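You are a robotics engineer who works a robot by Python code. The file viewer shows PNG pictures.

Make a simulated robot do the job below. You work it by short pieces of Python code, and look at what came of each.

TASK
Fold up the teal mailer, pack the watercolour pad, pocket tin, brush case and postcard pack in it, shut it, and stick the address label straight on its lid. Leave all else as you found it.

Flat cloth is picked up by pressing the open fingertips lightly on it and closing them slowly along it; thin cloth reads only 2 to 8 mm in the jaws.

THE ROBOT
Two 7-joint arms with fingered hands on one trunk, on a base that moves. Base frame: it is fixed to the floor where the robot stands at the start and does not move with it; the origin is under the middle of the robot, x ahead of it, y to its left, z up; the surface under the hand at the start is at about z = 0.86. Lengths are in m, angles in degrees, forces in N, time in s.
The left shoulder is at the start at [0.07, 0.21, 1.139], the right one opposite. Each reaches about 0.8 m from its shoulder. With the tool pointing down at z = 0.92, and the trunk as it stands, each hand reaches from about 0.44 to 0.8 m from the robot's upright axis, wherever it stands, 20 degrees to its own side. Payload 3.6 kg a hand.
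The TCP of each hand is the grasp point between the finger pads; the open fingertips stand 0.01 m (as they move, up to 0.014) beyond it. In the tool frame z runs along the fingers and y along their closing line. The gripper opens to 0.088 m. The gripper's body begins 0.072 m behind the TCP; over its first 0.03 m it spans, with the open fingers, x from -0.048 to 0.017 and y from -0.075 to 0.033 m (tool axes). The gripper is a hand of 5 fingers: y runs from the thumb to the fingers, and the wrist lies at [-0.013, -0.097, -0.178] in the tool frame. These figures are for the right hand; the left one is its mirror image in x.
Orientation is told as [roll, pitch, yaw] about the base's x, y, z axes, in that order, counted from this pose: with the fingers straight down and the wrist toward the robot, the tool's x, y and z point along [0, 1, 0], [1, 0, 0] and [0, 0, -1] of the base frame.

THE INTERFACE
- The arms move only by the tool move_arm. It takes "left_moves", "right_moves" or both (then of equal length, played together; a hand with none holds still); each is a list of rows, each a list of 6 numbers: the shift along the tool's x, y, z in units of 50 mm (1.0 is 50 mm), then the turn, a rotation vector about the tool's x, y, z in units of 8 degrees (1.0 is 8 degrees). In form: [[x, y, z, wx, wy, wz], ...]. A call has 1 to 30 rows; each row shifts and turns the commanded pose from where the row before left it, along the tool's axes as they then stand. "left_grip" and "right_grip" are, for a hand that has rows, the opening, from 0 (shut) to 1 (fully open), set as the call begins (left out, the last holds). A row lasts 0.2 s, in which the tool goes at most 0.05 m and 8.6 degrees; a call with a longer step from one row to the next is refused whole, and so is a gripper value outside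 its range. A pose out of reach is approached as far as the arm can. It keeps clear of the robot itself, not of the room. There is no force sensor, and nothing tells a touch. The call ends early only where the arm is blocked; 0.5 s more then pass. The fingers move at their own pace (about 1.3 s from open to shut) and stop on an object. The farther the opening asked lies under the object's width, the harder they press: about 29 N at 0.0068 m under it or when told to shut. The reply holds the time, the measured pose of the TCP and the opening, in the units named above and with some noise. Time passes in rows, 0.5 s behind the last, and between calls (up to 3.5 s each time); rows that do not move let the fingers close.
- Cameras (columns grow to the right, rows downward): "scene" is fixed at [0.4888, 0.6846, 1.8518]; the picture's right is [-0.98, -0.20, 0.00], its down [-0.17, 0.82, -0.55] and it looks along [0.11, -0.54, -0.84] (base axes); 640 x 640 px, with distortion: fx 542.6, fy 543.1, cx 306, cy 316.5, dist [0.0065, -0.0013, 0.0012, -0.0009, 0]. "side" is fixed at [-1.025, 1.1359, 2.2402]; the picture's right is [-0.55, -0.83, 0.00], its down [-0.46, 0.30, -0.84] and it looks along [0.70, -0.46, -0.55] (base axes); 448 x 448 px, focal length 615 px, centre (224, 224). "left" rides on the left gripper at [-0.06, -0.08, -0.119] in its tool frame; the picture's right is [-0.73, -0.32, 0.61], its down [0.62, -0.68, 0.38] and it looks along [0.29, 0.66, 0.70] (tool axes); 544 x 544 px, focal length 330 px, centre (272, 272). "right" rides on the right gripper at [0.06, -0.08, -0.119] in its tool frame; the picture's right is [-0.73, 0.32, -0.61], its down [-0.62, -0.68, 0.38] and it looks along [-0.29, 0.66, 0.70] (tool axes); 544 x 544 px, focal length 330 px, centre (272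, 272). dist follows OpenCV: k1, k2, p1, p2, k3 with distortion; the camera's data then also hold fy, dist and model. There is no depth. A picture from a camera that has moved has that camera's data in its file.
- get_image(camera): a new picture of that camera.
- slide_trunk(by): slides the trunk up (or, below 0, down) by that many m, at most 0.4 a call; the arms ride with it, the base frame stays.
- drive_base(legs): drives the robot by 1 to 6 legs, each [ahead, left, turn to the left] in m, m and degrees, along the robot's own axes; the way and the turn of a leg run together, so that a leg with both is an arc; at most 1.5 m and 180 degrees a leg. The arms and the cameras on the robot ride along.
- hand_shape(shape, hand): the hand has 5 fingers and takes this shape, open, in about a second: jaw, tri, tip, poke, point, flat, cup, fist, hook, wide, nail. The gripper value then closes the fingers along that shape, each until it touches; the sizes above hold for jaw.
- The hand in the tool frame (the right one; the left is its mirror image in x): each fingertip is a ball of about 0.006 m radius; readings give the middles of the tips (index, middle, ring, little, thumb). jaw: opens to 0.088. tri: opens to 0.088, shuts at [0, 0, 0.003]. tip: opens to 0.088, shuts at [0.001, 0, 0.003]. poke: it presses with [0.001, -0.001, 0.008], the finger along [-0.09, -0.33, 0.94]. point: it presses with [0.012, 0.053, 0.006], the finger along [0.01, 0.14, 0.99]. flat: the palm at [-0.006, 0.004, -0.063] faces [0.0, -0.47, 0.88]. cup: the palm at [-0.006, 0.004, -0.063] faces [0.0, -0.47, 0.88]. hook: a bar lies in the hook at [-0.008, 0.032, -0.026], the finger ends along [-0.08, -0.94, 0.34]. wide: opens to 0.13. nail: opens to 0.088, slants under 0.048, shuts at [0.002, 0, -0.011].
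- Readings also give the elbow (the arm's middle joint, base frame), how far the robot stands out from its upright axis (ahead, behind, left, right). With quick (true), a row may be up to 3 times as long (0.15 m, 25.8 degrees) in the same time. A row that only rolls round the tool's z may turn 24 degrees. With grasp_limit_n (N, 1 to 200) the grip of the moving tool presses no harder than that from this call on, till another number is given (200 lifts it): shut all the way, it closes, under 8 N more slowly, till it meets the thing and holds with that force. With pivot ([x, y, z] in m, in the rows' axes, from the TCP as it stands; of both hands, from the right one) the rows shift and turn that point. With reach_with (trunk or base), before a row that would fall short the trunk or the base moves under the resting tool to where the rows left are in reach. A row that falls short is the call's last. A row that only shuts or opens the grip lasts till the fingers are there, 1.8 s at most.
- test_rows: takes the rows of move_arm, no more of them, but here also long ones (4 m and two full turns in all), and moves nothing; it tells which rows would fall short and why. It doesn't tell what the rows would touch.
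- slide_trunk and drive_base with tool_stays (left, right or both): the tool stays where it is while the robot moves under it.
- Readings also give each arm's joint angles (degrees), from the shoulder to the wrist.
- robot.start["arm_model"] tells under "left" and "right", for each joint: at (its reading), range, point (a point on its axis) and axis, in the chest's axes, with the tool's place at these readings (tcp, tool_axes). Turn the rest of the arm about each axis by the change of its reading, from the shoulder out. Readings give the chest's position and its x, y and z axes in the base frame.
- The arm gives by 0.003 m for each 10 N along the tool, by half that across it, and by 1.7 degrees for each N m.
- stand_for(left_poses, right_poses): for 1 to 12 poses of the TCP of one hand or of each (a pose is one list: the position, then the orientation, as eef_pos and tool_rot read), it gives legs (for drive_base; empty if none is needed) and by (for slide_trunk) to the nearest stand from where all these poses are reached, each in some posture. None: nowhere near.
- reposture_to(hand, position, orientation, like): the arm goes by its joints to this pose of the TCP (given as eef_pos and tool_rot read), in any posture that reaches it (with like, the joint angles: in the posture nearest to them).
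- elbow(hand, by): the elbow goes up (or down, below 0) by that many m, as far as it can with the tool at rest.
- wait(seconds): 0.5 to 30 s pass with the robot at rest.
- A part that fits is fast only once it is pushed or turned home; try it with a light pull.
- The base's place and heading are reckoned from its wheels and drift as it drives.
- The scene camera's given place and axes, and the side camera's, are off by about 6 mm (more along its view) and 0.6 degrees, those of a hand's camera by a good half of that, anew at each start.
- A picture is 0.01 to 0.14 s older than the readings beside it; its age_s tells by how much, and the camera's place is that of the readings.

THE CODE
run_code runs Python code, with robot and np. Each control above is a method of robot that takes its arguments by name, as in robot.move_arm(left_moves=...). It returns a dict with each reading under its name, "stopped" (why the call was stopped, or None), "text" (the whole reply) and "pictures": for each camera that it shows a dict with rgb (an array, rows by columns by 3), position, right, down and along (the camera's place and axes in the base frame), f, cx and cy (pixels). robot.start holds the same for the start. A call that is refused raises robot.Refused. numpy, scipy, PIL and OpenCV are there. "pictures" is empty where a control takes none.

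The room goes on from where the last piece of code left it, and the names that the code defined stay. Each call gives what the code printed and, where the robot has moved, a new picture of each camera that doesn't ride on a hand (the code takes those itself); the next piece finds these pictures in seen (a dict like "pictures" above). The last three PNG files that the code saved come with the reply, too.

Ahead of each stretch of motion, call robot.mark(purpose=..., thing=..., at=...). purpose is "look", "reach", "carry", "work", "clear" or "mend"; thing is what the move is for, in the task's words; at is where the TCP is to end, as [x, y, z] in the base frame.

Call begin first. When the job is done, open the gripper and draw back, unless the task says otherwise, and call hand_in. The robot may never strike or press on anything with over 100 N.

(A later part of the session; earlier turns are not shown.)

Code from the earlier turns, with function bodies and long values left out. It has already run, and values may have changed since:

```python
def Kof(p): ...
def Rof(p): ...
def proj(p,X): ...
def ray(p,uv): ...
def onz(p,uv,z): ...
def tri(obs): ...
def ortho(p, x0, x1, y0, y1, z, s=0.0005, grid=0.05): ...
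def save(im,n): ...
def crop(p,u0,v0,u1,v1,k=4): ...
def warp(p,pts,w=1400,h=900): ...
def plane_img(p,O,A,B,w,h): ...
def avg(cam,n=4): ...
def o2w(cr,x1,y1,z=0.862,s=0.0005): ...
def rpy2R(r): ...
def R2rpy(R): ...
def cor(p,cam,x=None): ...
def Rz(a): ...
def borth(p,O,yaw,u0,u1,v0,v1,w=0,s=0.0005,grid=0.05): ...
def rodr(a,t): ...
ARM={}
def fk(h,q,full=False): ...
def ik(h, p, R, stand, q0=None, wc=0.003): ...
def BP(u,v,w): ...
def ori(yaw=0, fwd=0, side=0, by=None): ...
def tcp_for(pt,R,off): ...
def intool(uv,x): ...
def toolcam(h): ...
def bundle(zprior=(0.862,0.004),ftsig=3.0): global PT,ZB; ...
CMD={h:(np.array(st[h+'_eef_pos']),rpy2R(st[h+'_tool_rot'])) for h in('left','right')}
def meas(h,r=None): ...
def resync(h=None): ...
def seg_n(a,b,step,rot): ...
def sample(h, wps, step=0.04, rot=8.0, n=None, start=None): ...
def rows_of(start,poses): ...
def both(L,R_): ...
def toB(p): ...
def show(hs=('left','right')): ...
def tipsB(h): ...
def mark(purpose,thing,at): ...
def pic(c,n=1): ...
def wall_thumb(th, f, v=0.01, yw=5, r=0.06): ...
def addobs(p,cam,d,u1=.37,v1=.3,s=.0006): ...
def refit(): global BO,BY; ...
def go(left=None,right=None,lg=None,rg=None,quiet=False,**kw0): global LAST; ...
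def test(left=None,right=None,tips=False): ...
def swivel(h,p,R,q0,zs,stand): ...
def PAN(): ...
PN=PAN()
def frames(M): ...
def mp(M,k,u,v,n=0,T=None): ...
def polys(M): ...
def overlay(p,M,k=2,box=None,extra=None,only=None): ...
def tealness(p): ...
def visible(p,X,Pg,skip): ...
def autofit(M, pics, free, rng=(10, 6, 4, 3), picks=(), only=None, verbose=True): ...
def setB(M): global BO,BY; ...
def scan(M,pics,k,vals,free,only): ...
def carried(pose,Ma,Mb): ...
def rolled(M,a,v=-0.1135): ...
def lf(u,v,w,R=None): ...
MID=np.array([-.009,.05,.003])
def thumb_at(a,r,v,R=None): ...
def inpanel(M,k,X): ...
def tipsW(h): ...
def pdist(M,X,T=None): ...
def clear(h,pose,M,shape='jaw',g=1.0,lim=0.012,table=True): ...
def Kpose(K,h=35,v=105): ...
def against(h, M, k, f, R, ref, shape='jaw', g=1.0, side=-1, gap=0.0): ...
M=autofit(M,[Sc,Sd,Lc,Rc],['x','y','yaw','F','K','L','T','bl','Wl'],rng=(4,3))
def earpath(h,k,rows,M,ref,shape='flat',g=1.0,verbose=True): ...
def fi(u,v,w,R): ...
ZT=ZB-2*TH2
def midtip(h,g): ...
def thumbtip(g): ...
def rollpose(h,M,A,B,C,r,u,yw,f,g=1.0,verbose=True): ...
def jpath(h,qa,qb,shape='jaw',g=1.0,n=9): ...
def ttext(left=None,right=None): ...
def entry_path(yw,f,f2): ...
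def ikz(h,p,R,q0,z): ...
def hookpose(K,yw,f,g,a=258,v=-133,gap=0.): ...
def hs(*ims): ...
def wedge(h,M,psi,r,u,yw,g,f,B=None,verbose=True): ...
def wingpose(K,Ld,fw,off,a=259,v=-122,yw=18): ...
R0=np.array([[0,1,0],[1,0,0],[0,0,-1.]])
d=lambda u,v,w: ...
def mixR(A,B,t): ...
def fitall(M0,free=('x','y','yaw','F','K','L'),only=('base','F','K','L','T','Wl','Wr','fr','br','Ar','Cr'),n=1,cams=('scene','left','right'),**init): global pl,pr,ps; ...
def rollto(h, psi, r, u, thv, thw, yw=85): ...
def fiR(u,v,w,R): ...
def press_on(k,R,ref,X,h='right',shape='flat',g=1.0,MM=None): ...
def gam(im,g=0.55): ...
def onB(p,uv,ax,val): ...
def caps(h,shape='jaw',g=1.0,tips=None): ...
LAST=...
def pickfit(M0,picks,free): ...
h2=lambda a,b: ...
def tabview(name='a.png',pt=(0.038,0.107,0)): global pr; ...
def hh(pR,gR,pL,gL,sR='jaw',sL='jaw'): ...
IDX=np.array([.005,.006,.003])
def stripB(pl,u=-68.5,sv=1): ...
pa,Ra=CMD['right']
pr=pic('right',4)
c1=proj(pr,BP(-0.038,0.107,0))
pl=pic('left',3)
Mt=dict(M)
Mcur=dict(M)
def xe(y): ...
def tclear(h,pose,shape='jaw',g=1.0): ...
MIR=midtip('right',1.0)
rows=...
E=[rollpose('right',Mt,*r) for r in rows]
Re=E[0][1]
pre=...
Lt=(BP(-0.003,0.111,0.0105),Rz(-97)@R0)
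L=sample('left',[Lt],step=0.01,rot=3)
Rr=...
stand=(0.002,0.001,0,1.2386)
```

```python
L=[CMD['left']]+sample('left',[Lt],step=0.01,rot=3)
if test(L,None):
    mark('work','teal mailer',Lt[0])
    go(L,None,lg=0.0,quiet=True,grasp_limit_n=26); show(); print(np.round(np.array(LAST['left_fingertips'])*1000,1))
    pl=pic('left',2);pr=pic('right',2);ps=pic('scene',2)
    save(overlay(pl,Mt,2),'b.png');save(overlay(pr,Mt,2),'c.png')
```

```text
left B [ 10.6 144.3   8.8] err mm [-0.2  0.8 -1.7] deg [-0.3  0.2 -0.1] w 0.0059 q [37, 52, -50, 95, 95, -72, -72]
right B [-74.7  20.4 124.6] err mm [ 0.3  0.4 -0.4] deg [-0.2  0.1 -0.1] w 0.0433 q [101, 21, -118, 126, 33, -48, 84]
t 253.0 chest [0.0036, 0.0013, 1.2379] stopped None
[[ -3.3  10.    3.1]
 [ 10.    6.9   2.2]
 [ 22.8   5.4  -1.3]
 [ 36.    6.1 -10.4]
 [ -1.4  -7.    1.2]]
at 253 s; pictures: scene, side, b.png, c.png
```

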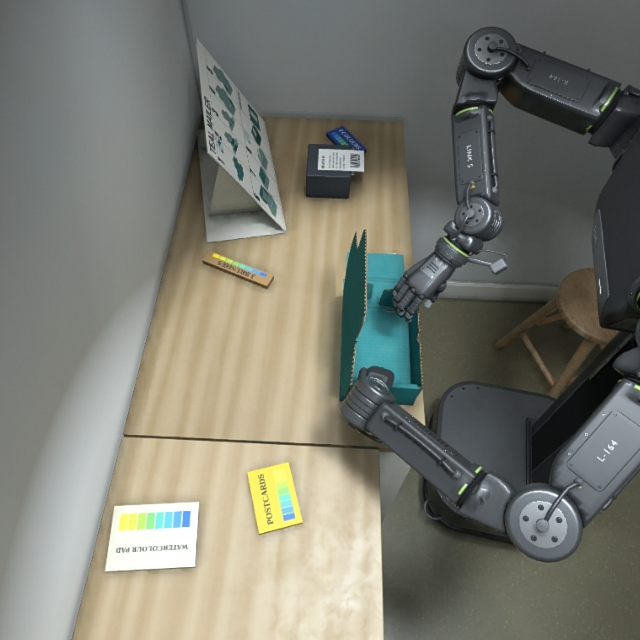

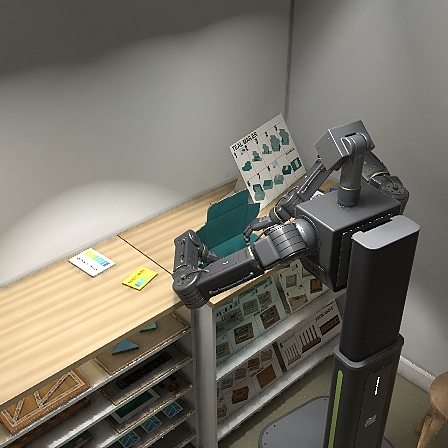

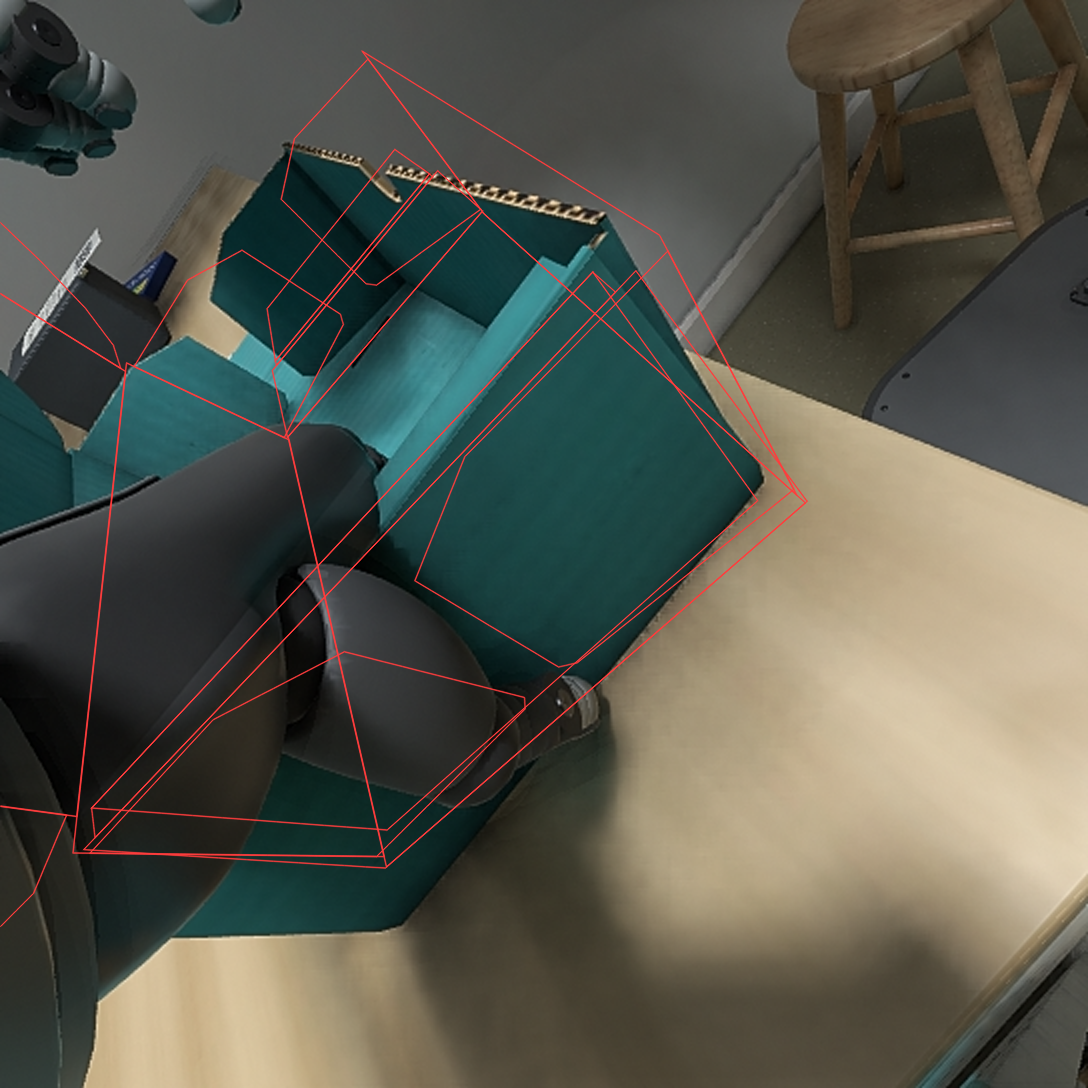

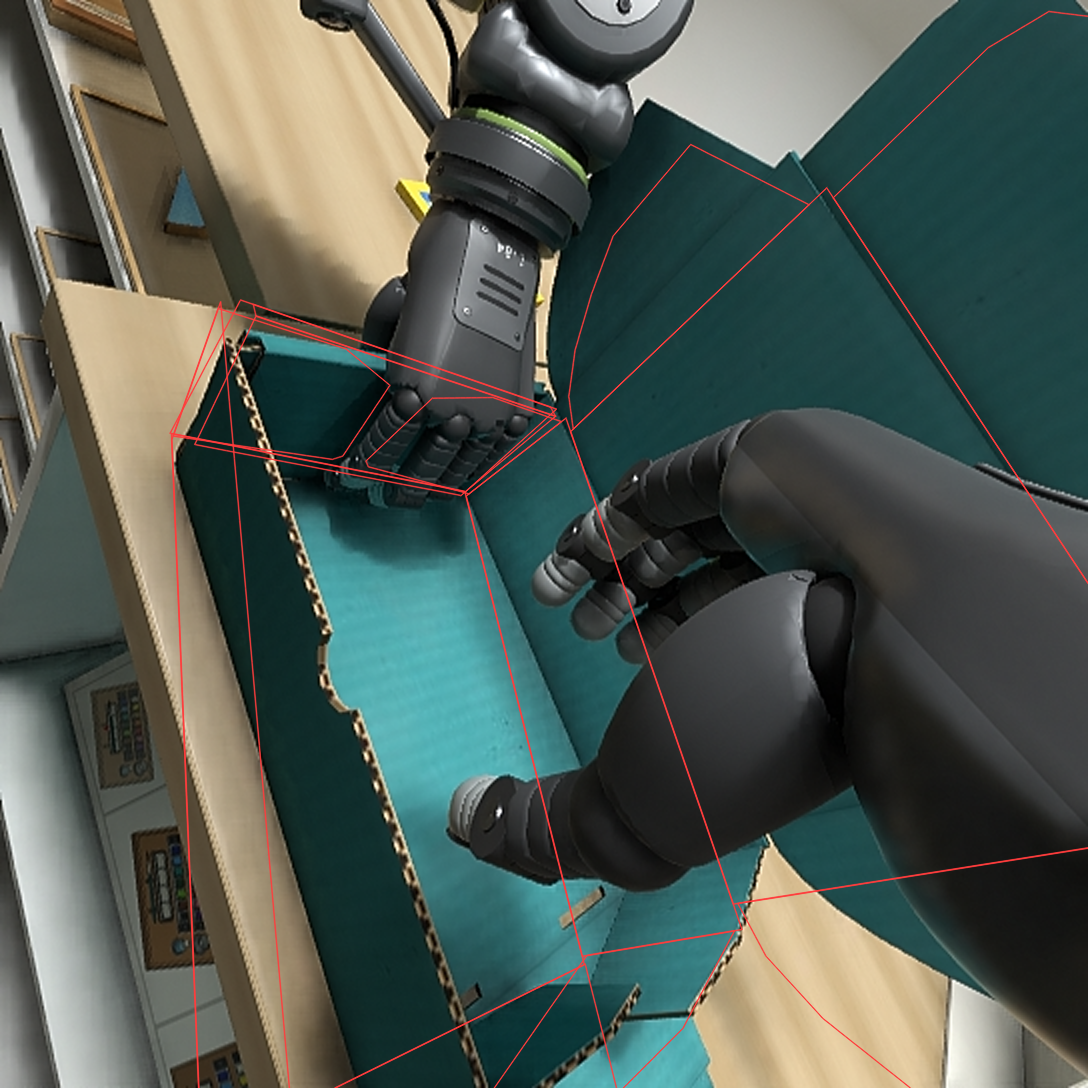

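```python
picks=[(pl,'base',(-72.5,114.5),h2(763,483)),(pl,'base',(72.5,114.5),h2(402,926)),(pr,'base',(-73,114),h2(177,462)),(pr,'F',(-147,-110.5),None)][:3]+[(pl,'F',(-147,-110.5),h2(285,146))]
m0=pickfit(Mt,picks,['x','y','yaw'])
m=autofit(m0,[ps,pl,pr],['x','y','yaw','F','K','L','br','fr'],rng=(5,3),picks=picks,only=['base','F','K','L','Wl','Wr','fr','br','Ar','Cr'])
M.update(m);setB(M)
def boxmove(h,M,x,y,yaw,dz=0):
    p,R=CMD[h];Q=Rz(yaw-M['yaw']);return (Q@(p-[M['x'],M['y'],0])+[x,y,dz],Q@R)
Lt=boxmove('left',M,0.441,0.10,-3.5,-0.001)
L=sample('left',[Lt],step=0.01,rot=3)
if test(L,None):
    go(L,None,quiet=True); show()
    pl=pic('left',2);pr=pic('right',2);ps=pic('scene',2)
    m0=dict(M);m0.update(x=0.441,y=0.10,yaw=-3)
    m=autofit(m0,[ps,pl,pr],['x','y','yaw','F','K','L','br','fr'],rng=(6,4,3),only=['base','F','K','L','Wl','Wr','fr','br','Ar','Cr'])
    save(overlay(pl,m,2),'b.png');save(overlay(pr,m,2),'c.png');save(overlay(ps,m,4,(310,210,470,430)),'a.png')
```

```text
{'x': 0.4644, 'y': 0.1019, 'yaw': 8.0013} [ 0.8 -1.6 -2.   0.6  0.3 -0.9 -0.9 -0.4]
{'x': np.float64(0.4626), 'y': np.float64(0.1025), 'yaw': np.float64(8.1), 'F': np.float64(87.1), 'K': np.float64(85.5), 'L': np.float64(5.1), 'br': np.float64(70.9), 'fr': np.float64(71.2)} n {'base': 50, 'F': 101, 'K': 38, 'L': 50, 'Wl': 28, 'Wr': 18, 'Cr': 20, 'br': 17, 'fr': 13, 'Ar': 8} med 0.31
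left B [ -3.  108.5   8.1] err mm [-0.  -0.5 -1.4] deg [-0.3  0.2  0.2] w 0.0063 q [45, 51, -60, 90, 100, -76, -82]
right B [-63.8 -27.3 124.4] err mm [ 0.   0.2 -0.6] deg [-0.2  0.1 -0.1] w 0.0433 q [101, 21, -118, 126, 33, -48, 85]
t 254.3 chest [0.0041, 0.0014, 1.2379] stopped None
{'x': np.float64(0.4442), 'y': np.float64(0.0993), 'yaw': np.float64(-1.6), 'F': np.float64(87.4), 'K': np.float64(86.7), 'L': np.float64(8.2), 'br': np.float64(70.2), 'fr': np.float64(84.7)} n {'base': 41, 'F': 100, 'K': 24, 'L': 43, 'Wr': 19, 'fr': 10, 'Cr': 15, 'br': 18, 'Wl': 8, 'Ar': 3} med 0.28
at 254 s; pictures: scene, side, b.png, c.png, a.png
```

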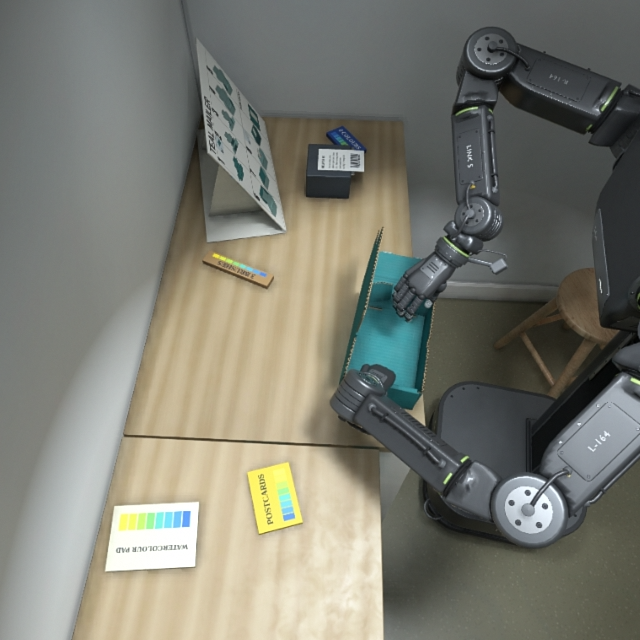

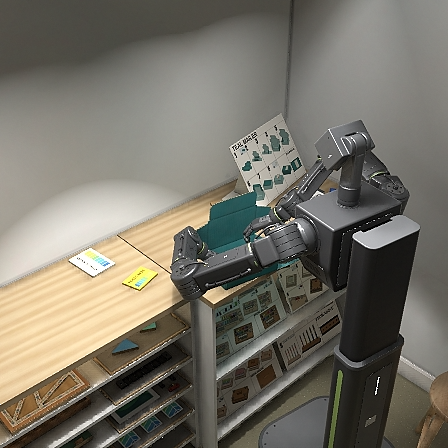

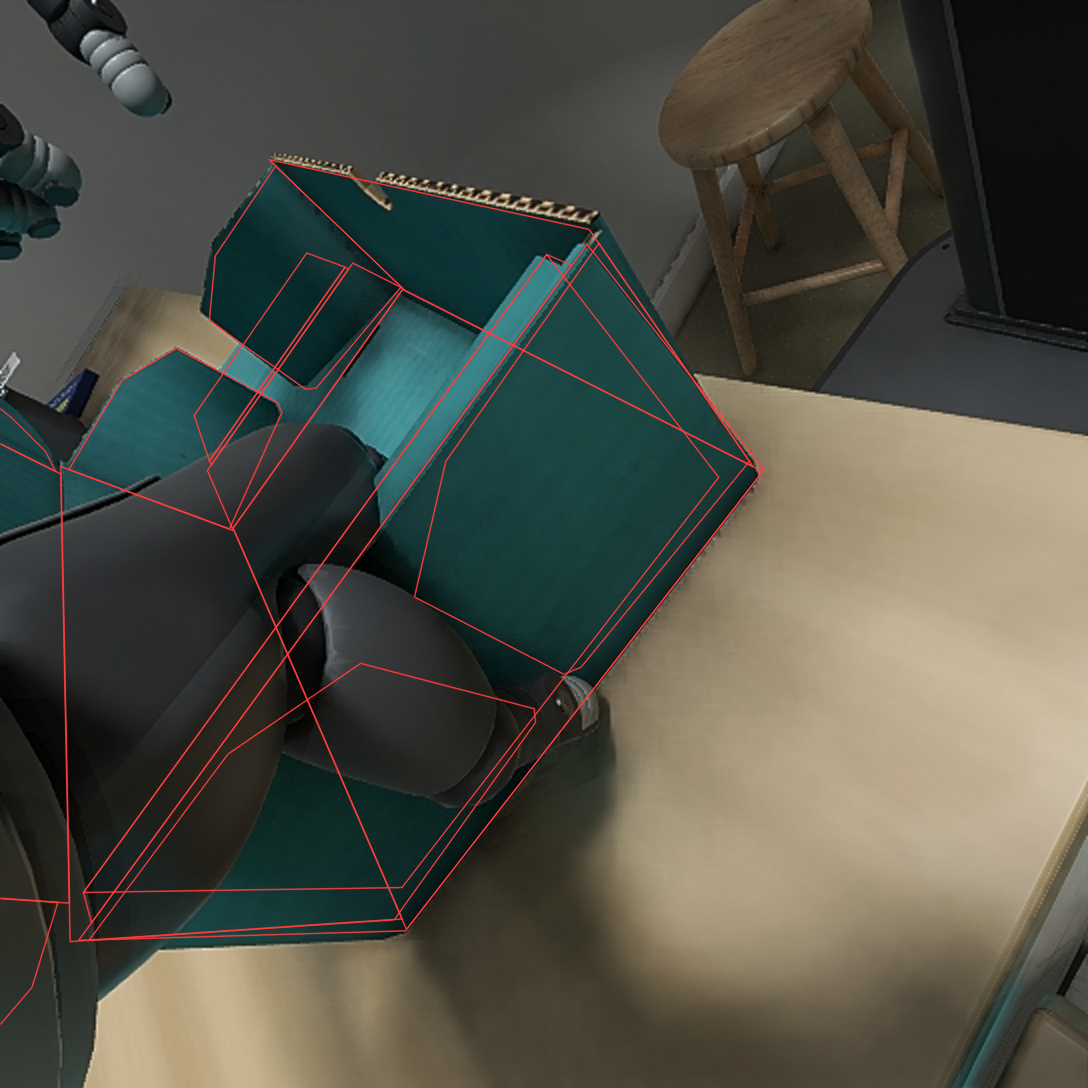

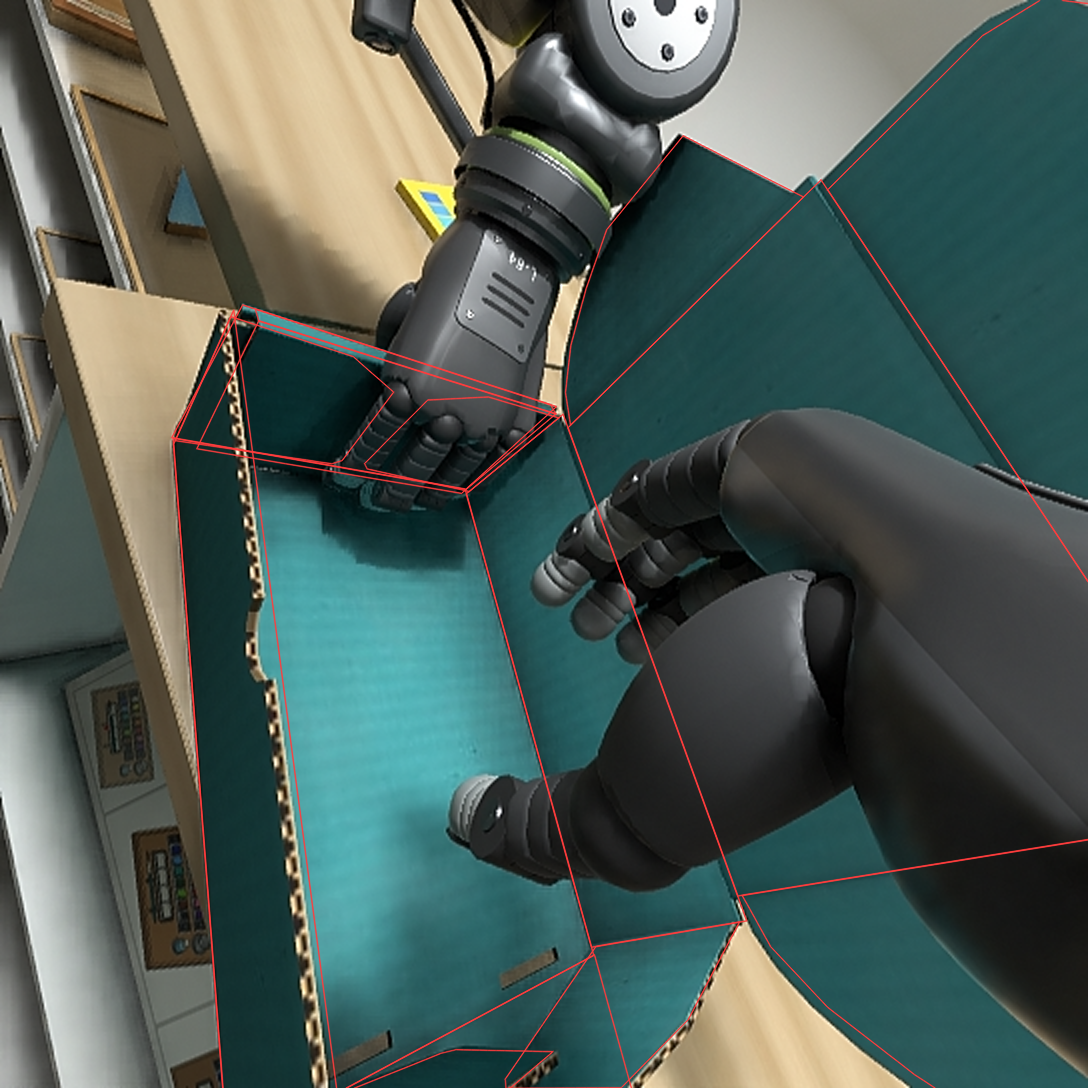

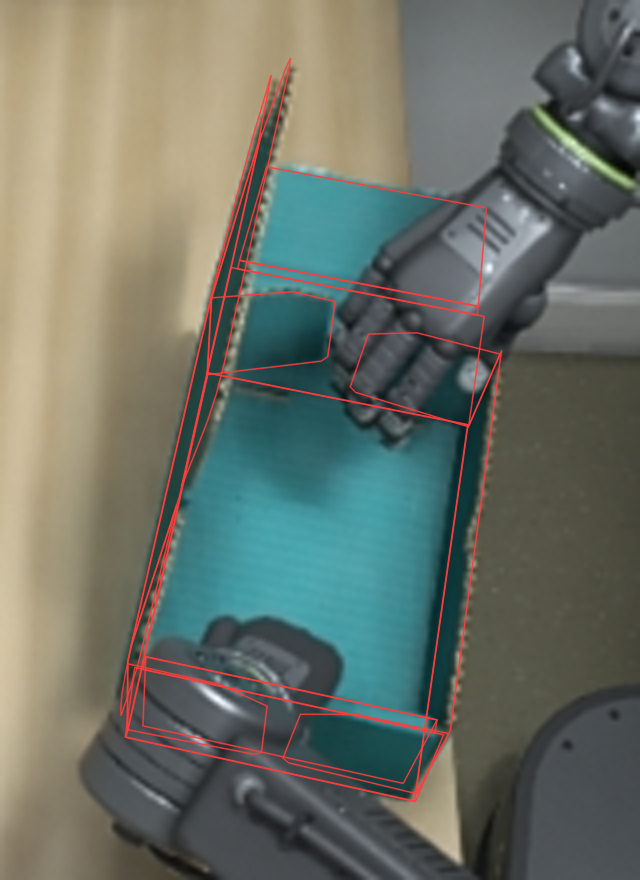

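```python
import inspect, linecache
M.update(m); M['fr']=71; setB(M)
print(M)
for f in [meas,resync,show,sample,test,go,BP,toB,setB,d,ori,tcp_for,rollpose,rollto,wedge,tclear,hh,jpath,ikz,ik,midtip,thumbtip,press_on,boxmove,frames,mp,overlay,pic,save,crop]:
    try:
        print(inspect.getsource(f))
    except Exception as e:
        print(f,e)
```

```text
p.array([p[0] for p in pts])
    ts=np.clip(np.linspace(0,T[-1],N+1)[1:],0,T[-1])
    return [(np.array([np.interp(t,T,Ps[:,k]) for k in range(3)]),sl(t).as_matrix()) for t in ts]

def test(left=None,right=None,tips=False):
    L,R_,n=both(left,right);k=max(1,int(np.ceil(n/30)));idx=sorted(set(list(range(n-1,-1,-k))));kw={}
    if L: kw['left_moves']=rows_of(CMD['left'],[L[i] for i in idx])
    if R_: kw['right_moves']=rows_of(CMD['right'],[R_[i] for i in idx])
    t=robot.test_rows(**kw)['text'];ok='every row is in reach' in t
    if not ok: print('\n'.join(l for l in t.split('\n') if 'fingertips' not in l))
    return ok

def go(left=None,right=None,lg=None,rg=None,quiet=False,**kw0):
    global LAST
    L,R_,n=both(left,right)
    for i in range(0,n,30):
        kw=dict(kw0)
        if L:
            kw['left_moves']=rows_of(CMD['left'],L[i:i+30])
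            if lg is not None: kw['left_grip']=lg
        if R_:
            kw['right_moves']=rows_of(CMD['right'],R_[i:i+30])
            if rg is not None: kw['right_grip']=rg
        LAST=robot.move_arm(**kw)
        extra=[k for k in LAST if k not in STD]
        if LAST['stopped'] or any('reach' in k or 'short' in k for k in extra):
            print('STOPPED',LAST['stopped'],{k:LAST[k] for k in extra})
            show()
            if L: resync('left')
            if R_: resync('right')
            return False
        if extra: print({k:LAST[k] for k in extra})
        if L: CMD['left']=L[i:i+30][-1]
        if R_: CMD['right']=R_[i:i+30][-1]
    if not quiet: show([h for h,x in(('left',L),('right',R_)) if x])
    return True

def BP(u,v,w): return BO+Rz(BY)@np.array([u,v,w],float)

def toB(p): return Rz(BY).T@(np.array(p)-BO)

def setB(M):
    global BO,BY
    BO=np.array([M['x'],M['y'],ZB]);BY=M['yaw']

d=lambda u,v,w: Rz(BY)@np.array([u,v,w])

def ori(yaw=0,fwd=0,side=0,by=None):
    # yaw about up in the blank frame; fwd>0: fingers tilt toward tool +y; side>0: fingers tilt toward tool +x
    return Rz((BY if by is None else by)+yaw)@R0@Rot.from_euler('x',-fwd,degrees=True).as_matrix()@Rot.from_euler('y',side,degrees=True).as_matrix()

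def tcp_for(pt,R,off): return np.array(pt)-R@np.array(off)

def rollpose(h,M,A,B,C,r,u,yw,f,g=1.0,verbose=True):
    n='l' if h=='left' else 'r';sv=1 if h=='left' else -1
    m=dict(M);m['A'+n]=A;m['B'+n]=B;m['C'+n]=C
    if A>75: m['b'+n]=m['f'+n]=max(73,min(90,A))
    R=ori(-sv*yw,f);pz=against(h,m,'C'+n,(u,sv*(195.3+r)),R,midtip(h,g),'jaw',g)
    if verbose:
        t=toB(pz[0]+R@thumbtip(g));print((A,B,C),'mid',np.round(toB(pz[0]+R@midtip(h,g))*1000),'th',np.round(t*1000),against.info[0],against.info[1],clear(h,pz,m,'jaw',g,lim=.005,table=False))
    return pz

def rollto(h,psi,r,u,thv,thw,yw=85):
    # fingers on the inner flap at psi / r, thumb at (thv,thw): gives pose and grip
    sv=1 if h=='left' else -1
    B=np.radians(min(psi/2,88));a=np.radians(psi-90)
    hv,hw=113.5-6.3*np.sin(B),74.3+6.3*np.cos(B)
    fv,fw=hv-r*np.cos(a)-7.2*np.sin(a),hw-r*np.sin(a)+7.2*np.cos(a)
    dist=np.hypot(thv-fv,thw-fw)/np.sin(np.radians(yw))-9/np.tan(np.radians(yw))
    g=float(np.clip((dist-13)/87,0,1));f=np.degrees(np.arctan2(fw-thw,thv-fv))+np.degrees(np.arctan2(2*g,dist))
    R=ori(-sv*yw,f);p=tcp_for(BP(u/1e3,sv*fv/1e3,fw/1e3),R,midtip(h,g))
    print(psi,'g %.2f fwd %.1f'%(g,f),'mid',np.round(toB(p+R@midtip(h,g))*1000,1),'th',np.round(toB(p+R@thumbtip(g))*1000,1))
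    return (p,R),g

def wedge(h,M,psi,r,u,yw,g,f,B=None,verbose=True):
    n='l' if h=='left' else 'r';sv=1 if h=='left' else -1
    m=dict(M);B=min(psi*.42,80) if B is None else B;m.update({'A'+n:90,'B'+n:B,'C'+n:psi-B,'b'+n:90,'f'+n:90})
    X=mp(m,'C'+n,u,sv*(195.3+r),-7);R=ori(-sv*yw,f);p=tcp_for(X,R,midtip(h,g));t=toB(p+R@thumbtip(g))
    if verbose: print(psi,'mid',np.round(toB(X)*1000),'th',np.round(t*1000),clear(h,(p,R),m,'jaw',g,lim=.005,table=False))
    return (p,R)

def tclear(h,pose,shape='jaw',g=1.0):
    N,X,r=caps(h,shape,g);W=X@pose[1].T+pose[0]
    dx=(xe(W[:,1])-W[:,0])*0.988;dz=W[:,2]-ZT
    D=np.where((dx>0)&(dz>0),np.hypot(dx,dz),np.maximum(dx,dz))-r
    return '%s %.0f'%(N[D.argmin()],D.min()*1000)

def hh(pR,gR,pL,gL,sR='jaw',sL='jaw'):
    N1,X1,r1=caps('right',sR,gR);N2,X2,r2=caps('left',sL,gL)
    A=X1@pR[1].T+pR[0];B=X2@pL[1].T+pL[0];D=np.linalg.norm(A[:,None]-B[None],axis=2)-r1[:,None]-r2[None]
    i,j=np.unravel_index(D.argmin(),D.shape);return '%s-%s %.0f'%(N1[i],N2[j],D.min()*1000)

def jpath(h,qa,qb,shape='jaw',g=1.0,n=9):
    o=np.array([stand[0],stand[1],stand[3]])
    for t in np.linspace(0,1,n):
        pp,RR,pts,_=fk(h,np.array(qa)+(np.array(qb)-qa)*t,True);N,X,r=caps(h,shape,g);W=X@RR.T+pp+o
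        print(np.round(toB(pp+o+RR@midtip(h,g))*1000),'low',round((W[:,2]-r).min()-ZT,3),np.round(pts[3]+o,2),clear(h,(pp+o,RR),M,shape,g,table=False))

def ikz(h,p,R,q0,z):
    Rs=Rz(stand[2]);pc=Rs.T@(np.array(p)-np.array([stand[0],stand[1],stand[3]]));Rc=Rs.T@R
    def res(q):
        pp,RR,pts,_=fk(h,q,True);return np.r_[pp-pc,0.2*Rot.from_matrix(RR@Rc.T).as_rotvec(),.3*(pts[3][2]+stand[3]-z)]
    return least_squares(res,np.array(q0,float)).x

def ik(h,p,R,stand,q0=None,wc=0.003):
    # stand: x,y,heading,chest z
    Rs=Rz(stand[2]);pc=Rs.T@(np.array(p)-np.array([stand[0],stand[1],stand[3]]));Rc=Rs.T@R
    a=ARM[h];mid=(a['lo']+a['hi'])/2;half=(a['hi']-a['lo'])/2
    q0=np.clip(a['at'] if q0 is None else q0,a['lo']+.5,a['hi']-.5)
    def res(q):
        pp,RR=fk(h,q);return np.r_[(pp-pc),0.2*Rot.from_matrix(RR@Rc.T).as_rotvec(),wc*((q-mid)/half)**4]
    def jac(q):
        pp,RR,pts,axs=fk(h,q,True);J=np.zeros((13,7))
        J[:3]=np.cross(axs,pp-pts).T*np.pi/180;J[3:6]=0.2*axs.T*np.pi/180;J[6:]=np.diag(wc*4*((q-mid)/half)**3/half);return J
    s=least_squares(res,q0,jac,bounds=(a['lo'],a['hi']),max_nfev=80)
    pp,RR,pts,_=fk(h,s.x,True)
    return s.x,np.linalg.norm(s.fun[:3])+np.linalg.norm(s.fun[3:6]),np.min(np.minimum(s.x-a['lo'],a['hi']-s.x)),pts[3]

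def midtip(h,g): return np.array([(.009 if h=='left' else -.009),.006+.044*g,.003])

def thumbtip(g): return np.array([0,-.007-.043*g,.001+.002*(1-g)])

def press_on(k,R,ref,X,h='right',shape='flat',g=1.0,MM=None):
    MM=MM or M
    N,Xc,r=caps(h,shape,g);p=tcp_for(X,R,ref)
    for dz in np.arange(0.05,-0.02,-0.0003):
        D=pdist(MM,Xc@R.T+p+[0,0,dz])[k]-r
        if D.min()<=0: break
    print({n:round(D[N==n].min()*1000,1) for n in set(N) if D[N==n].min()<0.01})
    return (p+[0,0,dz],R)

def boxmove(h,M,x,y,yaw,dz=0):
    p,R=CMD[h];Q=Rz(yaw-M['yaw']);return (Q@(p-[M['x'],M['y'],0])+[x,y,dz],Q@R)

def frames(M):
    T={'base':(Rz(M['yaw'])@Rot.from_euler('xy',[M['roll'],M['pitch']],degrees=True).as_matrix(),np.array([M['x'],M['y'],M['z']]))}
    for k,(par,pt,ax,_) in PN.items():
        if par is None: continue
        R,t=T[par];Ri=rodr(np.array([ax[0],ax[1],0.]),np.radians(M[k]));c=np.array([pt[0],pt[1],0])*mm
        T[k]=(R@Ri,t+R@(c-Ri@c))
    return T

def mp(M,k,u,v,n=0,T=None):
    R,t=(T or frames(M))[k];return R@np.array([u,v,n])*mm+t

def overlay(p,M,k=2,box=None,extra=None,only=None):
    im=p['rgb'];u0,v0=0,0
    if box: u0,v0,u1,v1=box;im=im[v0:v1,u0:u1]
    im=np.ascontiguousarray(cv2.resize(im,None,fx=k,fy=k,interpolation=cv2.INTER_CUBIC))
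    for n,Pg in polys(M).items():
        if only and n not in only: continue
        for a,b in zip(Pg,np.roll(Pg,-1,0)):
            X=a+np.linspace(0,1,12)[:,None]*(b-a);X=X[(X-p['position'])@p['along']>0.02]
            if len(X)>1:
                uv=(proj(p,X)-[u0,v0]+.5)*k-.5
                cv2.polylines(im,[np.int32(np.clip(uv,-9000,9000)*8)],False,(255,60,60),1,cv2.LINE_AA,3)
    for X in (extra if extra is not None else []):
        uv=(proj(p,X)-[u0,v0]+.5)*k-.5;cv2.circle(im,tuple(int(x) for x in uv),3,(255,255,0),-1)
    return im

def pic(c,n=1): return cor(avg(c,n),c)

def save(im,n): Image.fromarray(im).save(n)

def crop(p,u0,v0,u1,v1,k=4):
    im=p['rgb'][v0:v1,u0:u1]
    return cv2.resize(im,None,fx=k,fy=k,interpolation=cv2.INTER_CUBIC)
at 254 s; pictures: none, as the robot has not moved
```

```python
print(M)
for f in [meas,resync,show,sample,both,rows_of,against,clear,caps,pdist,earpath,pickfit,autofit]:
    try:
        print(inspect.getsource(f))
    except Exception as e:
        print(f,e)
print(PN)
ps=pic('scene',3);pl=pic('left',2);pr=pic('right',2)
save(ps['rgb'],'a.png');save(np.hstack([pl['rgb'],pr['rgb']]),'b.png');save(np.hstack([overlay(pl,M,1),overlay(pr,M,1)]),'c.png')
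```

```text
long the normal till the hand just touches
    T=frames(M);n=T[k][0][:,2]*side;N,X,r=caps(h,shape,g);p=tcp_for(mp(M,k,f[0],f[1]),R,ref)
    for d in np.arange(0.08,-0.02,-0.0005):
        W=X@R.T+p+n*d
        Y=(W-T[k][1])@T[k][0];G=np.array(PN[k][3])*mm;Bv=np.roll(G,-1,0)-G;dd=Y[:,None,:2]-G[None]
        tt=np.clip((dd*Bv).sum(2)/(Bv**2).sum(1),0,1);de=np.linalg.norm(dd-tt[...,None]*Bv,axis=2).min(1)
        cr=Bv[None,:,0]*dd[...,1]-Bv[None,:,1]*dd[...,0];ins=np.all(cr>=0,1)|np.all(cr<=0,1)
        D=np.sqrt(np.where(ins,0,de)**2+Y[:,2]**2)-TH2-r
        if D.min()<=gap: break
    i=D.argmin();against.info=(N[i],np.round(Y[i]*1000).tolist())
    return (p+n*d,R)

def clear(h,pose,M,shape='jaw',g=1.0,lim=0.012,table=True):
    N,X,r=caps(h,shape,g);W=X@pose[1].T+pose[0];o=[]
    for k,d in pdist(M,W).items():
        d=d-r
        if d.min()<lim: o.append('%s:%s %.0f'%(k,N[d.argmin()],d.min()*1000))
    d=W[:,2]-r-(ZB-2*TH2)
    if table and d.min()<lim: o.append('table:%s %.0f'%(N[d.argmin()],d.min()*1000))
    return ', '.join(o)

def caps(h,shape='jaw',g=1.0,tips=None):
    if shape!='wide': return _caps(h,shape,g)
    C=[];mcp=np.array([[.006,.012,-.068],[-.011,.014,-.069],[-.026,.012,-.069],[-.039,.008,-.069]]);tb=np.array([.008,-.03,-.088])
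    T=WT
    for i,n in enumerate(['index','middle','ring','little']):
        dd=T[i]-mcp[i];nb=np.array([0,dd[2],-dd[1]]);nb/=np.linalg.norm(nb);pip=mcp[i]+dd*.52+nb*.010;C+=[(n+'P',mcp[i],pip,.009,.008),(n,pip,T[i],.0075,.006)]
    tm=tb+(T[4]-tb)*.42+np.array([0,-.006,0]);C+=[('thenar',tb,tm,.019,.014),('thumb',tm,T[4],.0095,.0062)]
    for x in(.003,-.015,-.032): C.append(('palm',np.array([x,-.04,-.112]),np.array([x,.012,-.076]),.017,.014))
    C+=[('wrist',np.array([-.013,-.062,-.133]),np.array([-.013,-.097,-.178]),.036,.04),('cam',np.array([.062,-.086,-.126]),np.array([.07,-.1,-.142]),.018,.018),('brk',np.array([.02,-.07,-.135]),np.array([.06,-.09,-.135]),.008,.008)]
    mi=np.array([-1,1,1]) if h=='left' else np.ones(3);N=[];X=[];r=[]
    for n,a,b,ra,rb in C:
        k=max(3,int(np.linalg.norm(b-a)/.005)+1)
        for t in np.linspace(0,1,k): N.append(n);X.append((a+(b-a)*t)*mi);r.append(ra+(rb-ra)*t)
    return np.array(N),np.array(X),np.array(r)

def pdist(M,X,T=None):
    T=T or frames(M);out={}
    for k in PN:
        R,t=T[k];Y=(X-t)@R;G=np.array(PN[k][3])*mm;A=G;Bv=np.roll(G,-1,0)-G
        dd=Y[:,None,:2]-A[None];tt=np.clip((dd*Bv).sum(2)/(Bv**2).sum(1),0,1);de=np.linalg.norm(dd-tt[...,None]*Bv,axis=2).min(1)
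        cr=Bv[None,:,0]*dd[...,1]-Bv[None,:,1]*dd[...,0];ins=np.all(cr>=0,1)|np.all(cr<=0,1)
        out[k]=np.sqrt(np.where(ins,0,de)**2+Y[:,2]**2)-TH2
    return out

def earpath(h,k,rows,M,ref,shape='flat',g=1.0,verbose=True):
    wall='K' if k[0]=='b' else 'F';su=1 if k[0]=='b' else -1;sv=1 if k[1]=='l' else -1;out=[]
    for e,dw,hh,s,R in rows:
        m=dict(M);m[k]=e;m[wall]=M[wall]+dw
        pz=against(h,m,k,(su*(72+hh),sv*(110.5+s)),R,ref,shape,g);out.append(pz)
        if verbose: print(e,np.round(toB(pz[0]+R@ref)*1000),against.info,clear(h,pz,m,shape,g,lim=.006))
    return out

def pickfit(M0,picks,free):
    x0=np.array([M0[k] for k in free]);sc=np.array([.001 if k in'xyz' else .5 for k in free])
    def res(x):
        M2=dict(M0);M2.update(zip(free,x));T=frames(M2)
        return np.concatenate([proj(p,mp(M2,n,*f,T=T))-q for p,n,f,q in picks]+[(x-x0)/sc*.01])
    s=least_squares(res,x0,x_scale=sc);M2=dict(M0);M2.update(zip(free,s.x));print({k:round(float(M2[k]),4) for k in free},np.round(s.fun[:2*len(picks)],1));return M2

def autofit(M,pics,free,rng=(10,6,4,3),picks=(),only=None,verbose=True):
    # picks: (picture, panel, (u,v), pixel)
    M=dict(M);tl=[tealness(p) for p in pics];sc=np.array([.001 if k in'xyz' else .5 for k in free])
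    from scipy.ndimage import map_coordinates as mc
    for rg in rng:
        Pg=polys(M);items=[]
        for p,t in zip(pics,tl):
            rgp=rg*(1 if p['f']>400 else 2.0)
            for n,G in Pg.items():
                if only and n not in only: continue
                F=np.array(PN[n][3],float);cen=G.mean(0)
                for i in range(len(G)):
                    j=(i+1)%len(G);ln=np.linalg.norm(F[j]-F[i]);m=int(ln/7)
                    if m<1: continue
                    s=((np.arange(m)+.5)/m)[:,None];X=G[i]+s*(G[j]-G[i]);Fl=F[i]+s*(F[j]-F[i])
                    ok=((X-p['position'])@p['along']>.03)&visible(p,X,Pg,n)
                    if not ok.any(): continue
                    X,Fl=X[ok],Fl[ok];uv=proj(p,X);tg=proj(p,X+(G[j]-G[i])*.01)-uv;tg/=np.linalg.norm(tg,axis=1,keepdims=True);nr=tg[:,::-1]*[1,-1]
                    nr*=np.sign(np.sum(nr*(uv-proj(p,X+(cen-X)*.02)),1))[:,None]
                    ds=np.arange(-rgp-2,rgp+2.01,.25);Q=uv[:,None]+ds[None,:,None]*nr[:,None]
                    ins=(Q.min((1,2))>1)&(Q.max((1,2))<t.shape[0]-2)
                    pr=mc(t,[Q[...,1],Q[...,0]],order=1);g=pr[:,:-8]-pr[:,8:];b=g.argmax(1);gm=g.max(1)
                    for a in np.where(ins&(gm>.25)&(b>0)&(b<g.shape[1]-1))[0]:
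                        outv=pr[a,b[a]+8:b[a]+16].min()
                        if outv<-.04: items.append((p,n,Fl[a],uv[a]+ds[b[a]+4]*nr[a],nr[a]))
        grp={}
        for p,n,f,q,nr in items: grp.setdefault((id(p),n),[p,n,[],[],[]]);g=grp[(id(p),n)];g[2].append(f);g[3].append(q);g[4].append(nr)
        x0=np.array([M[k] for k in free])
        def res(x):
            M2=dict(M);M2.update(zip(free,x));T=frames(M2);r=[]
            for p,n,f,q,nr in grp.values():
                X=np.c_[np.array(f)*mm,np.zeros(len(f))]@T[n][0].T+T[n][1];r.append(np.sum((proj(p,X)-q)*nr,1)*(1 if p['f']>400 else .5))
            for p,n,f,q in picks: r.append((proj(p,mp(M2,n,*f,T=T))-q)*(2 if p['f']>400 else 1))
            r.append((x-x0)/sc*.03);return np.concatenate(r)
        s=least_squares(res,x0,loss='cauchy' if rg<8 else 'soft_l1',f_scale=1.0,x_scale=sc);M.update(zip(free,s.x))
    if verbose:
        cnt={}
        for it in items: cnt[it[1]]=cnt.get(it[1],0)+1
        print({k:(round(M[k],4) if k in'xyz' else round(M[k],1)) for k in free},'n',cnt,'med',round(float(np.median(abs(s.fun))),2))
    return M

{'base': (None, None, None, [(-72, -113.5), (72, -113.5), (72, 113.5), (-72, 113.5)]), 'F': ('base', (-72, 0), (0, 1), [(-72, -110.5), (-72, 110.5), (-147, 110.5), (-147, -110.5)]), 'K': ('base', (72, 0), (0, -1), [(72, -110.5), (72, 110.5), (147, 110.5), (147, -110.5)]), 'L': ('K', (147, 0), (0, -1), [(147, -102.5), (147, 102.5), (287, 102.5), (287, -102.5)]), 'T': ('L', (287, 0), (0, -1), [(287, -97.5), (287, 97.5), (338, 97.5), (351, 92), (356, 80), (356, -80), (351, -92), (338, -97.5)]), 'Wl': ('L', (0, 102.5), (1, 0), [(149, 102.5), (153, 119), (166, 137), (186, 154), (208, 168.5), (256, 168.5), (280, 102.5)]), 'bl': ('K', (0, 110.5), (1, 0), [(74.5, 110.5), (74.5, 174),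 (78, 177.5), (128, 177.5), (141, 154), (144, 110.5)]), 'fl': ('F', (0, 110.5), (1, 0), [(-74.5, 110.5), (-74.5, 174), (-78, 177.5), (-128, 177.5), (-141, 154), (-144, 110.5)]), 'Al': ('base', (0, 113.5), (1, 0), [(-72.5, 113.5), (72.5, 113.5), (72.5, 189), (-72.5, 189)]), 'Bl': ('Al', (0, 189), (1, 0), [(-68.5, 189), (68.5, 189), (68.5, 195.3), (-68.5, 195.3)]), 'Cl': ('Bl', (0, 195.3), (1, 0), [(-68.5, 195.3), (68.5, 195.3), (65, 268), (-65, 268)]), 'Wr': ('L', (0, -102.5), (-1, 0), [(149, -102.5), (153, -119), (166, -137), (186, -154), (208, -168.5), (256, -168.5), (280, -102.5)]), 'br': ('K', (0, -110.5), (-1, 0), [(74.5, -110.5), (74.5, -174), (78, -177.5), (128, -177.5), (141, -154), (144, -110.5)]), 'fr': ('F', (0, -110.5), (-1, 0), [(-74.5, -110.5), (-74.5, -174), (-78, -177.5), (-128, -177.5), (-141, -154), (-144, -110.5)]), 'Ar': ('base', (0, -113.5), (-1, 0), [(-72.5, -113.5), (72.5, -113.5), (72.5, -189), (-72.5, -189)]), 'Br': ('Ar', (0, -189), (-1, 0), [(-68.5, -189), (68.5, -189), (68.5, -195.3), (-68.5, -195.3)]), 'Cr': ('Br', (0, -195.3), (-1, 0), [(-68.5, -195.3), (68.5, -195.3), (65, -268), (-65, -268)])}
at 254 s; pictures: a.png, b.png, c.png
```

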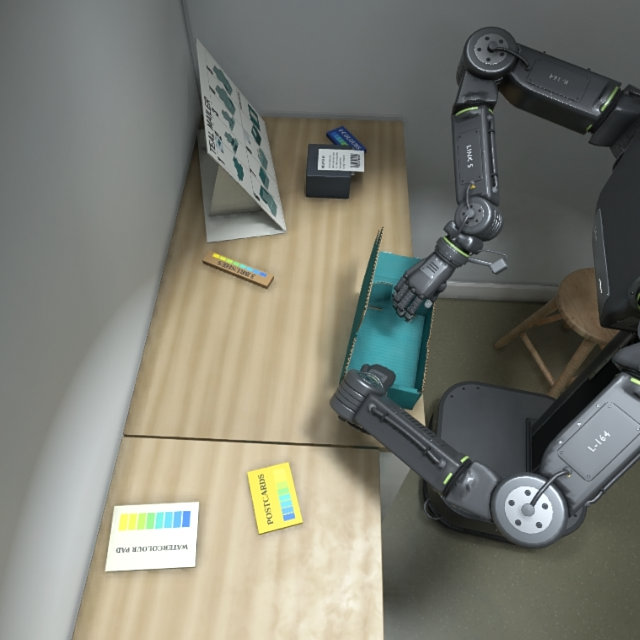

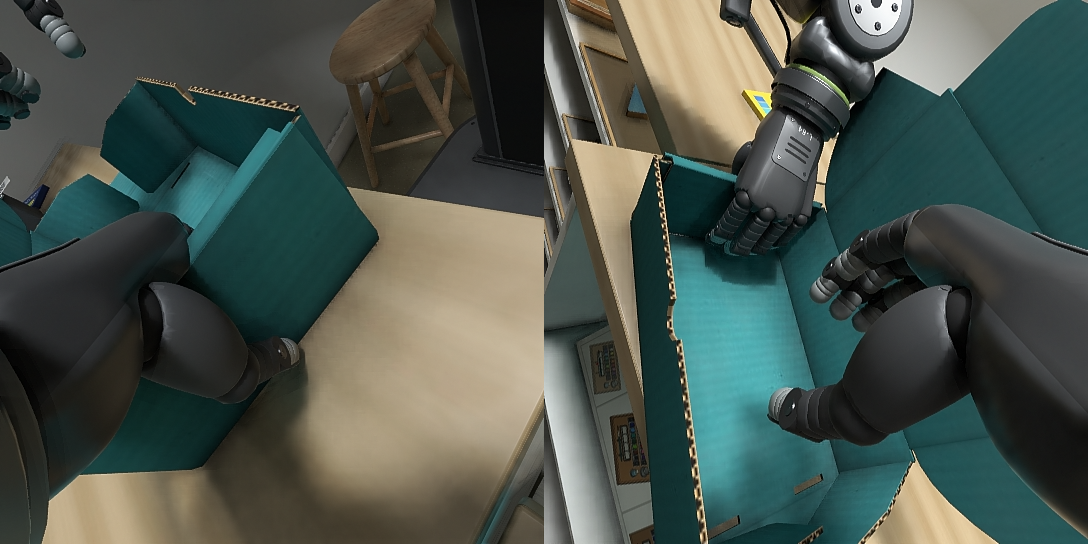

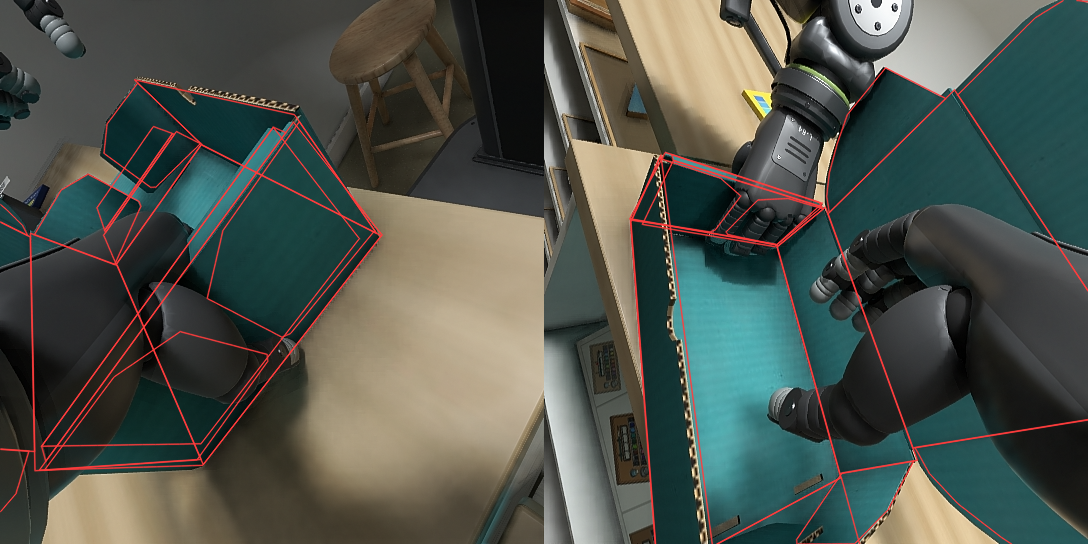

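```python
print({k:round(float(v),4) for k,v in M.items()})
show()
print({k:LAST[k] for k in LAST if k not in('text','pictures')})
print(stand, MIR, MID, IDX)
```

```text
{'x': 0.4442, 'y': 0.0993, 'z': 0.8628, 'yaw': -1.5522, 'roll': 0.0, 'pitch': 0.0, 'F': 87.4376, 'K': 86.6522, 'L': 8.211, 'T': 2.0, 'Wl': 0.0, 'bl': 90.0, 'fl': 90.0, 'Al': 90.0, 'Bl': 80.0, 'Cl': 100.0, 'Wr': 0.0, 'br': 70.2021, 'fr': 71.0, 'Ar': 0.0, 'Br': 0.0, 'Cr': 0.0}
left B [ -2.7 110.1   8.1] err mm [ 0.1 -0.5 -1.4] deg [-0.3  0.2  0.2] w 0.0063 q [45, 51, -60, 90, 100, -76, -82]
right B [-40.1 -33.9 124.4] err mm [ 0.   0.2 -0.6] deg [-0.2  0.1 -0.1] w 0.0433 q [101, 21, -118, 126, 33, -48, 85]
t 254.3 chest [0.0041, 0.0014, 1.2379] stopped None
{'stopped': None, 'time_s': 254.3, 'left_eef_pos': [0.4444, 0.2095, 0.8718], 'left_tool_rot': [-0.1, -0.3, -108.4], 'left_width': 0.0063, 'left_shape': 'jaw', 'left_fingertips': [[-0.0033, 0.01, 0.0031], [0.01, 0.0069, 0.0022], [0.023, 0.0036, -0.001], [0.036, 0.0061, -0.0104], [-0.0011, -0.0064, 0.0017]], 'left_joint angles': [45.1, 51.1, -59.8, 90.1, 100.5, -75.8, -82.2], 'left_elbow': [0.2321, 0.4311, 1.0985], 'right_eef_pos': [0.4032, 0.0665, 0.9881], 'right_tool_rot': [0.0, -7.8, 49.0], 'right_width': 0.0433, 'right_shape': 'jaw', 'right_fingertips': [[0.0053, 0.0274, 0.0037], [-0.0087, 0.0277, 0.0028], [-0.0236, 0.0289, 0.0006], [-0.0361, 0.0301, -0.0101], [-0.0006, -0.029, 0.0028]], 'right_joint angles': [100.7, 20.8, -118.0, 125.5, 33.0, -47.7, 84.6], 'right_elbow': [0.3619, -0.2952, 1.2814], "left joints allow a turn about the tool's z of": [120.0, -120.0], 'trunk travel left (down, up)': [-0.774, 0.166], 'robot x, y, heading': [0.0011, -0.0011, 0.1], 'stands out': [0.542, 0.267, 0.509, 0.363], 'chest position': [0.0041, 0.0014, 1.2379], 'chest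 axes': [[1.0, 0.0, -0.0027], [0.0, 1.0, -0.0008], [0.0027, 0.0008, 1.0]]}
(0.002, 0.001, 0, 1.2386) [-0.009  0.05   0.003] [-0.009  0.05   0.003] [0.005 0.006 0.003]
at 254 s; pictures: none, as the robot has not moved
```

```python
rowsE=[(0,0,0,60,-44,60,34),(15,0,0,59,-42,62,36),(30,0,0,58,-36,66,39),(45,0,0,57,-26,72,42),(60,2,2,57,-14,78,44),(75,4,4,56,-7,84,46),(88,6,6,56,-4,87,48),(90,15,15,56,-4,88,48),(90,28,25,56,-4,88,46),(90,40,38,56,-4,88,42)]
E=[]
for r_ in rowsE:
    pz=rollpose('right',M,*r_);E.append(pz);print('   table',tclear('right',pz))
Rp=ori(58,28)
pre=[(tcp_for(BP(-.060,-.286,.030),Rp,MIR),Rp),(tcp_for(BP(-.050,-.286,-.028),Rp,MIR),Rp),(E[0][0]-[0,0,.004],E[0][1])]
for pz in pre: print(np.round(pz[0],3),tclear('right',pz),clear('right',pz,M,table=False))
qs=[]
for pz in pre+E:
    q=ikz('right',pz[0],pz[1],qs[-1] if qs else [0,50,-30,105,130,-35,-95],1.06);qs.append(q);print(np.round(q))
print(ARM['right']['lo'],ARM['right']['hi'])
jpath('right',LAST['right_joint angles'],qs[0],g=.5)
```

```text
(0, 0, 0) mid [ -44. -255.  -26.] th [ -94. -324.  -80.] index [-70.0, -272.0, -5.0] Cr:index -0
   table little 3
(15, 0, 0) mid [ -42. -254.   18.] th [ -88. -323.  -39.] index [-66.0, -272.0, -7.0] Cr:index -0
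   table ring 18
(30, 0, 0) mid [ -36. -240.   59.] th [ -76. -309.   -2.] index [-57.0, -270.0, -7.0] Cr:index -0
   table middle 56
(45, 0, 0) mid [ -26. -218.   91.] th [ -58. -287.   25.] index [-40.0, -250.0, -7.0] Cr:index -0
   table thumb 43
(60, 2, 2) mid [ -14. -187.  118.] th [ -38. -257.   50.] index [-28.0, -252.0, -7.0] Cr:index -0
   table thumb 48
(75, 4, 4) mid [  -7. -148.  133.] th [ -23. -218.   62.] index [-21.0, -251.0, -7.0] Cr:index -0
   table thumb 58
(88, 6, 6) mid [  -4. -113.  137.] th [ -17. -181.   64.] middle [-4.0, -251.0, -7.0] Cr:middle -0
   table thumb 60
(90, 15, 15) mid [ -4. -90. 133.] th [ -15. -158.   60.] middle [-4.0, -251.0, -7.0] Cr:middle -0
   table thumb 55
(90, 28, 25) mid [ -4. -70. 119.] th [ -15. -141.   49.] middle [-4.0, -251.0, -7.0] Cr:middle -0
   table thumb 45
(90, 40, 38) mid [ -4. -56.  98.] th [ -16. -131.   32.] middle [-4.0, -251.0, -7.0] Cr:middle -0
   table thumb 28
[ 0.344 -0.218  0.873] ring 42 
[ 0.354 -0.218  0.815] little 15 
[ 0.363 -0.187  0.808] little 3 Cr:index 3
[-33.  51.   2. 119. 106. -37. -74.]
[-22.  55. -16. 107. 123. -29. -93.]
[ -10.   58.  -33.  102.  149.  -26. -117.]
[ -11.   58.  -32.  103.  147.  -26. -115.]
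[ -17.   56.  -19.  109.  134.  -31. -100.]
[-15.  56. -17. 112. 131. -35. -94.]
[ -4.  57. -23. 111. 133. -40. -92.]
[  9.  56. -33. 109. 135. -42. -90.]
[ 23.  53. -45. 105. 138. -44. -90.]
[ 31.  49. -54. 102. 142. -42. -93.]
[ 35.  47. -60. 101. 144. -40. -95.]
[ 38.  45. -65. 100. 142. -36. -94.]
[ 40.  43. -69.  99. 137. -34. -90.]
[ -66.  -23. -147.    2. -164.  -81. -172.] [170. 147. 147. 144. 164.  81. 172.]
[-19. -18. 128.] low 0.117 [ 0.36 -0.29  1.28] 
[-63.  15. 125.] low 0.116 [ 0.36 -0.31  1.2 ] 
[-82.  27. 133.] low 0.121 [ 0.33 -0.33  1.13] 
[-80.  16. 137.] low 0.12 [ 0.29 -0.35  1.07] 
[-65. -17. 128.] low 0.106 [ 0.23 -0.37  1.03] 
[-50. -71. 105.] low 0.078 [ 0.16 -0.39  1.01] F:thumb 5, fr:thumb 7
[ -45. -141.   72.] low 0.042 [ 0.1  -0.41  1.01] fr:middle 11
[ -52. -220.   41.] low 0.01 [ 0.04 -0.43  1.03] 
[ -70. -302.   20.] low -0.01 [-0.01 -0.45  1.06]
at 254 s; pictures: none, as the robot has not moved
```

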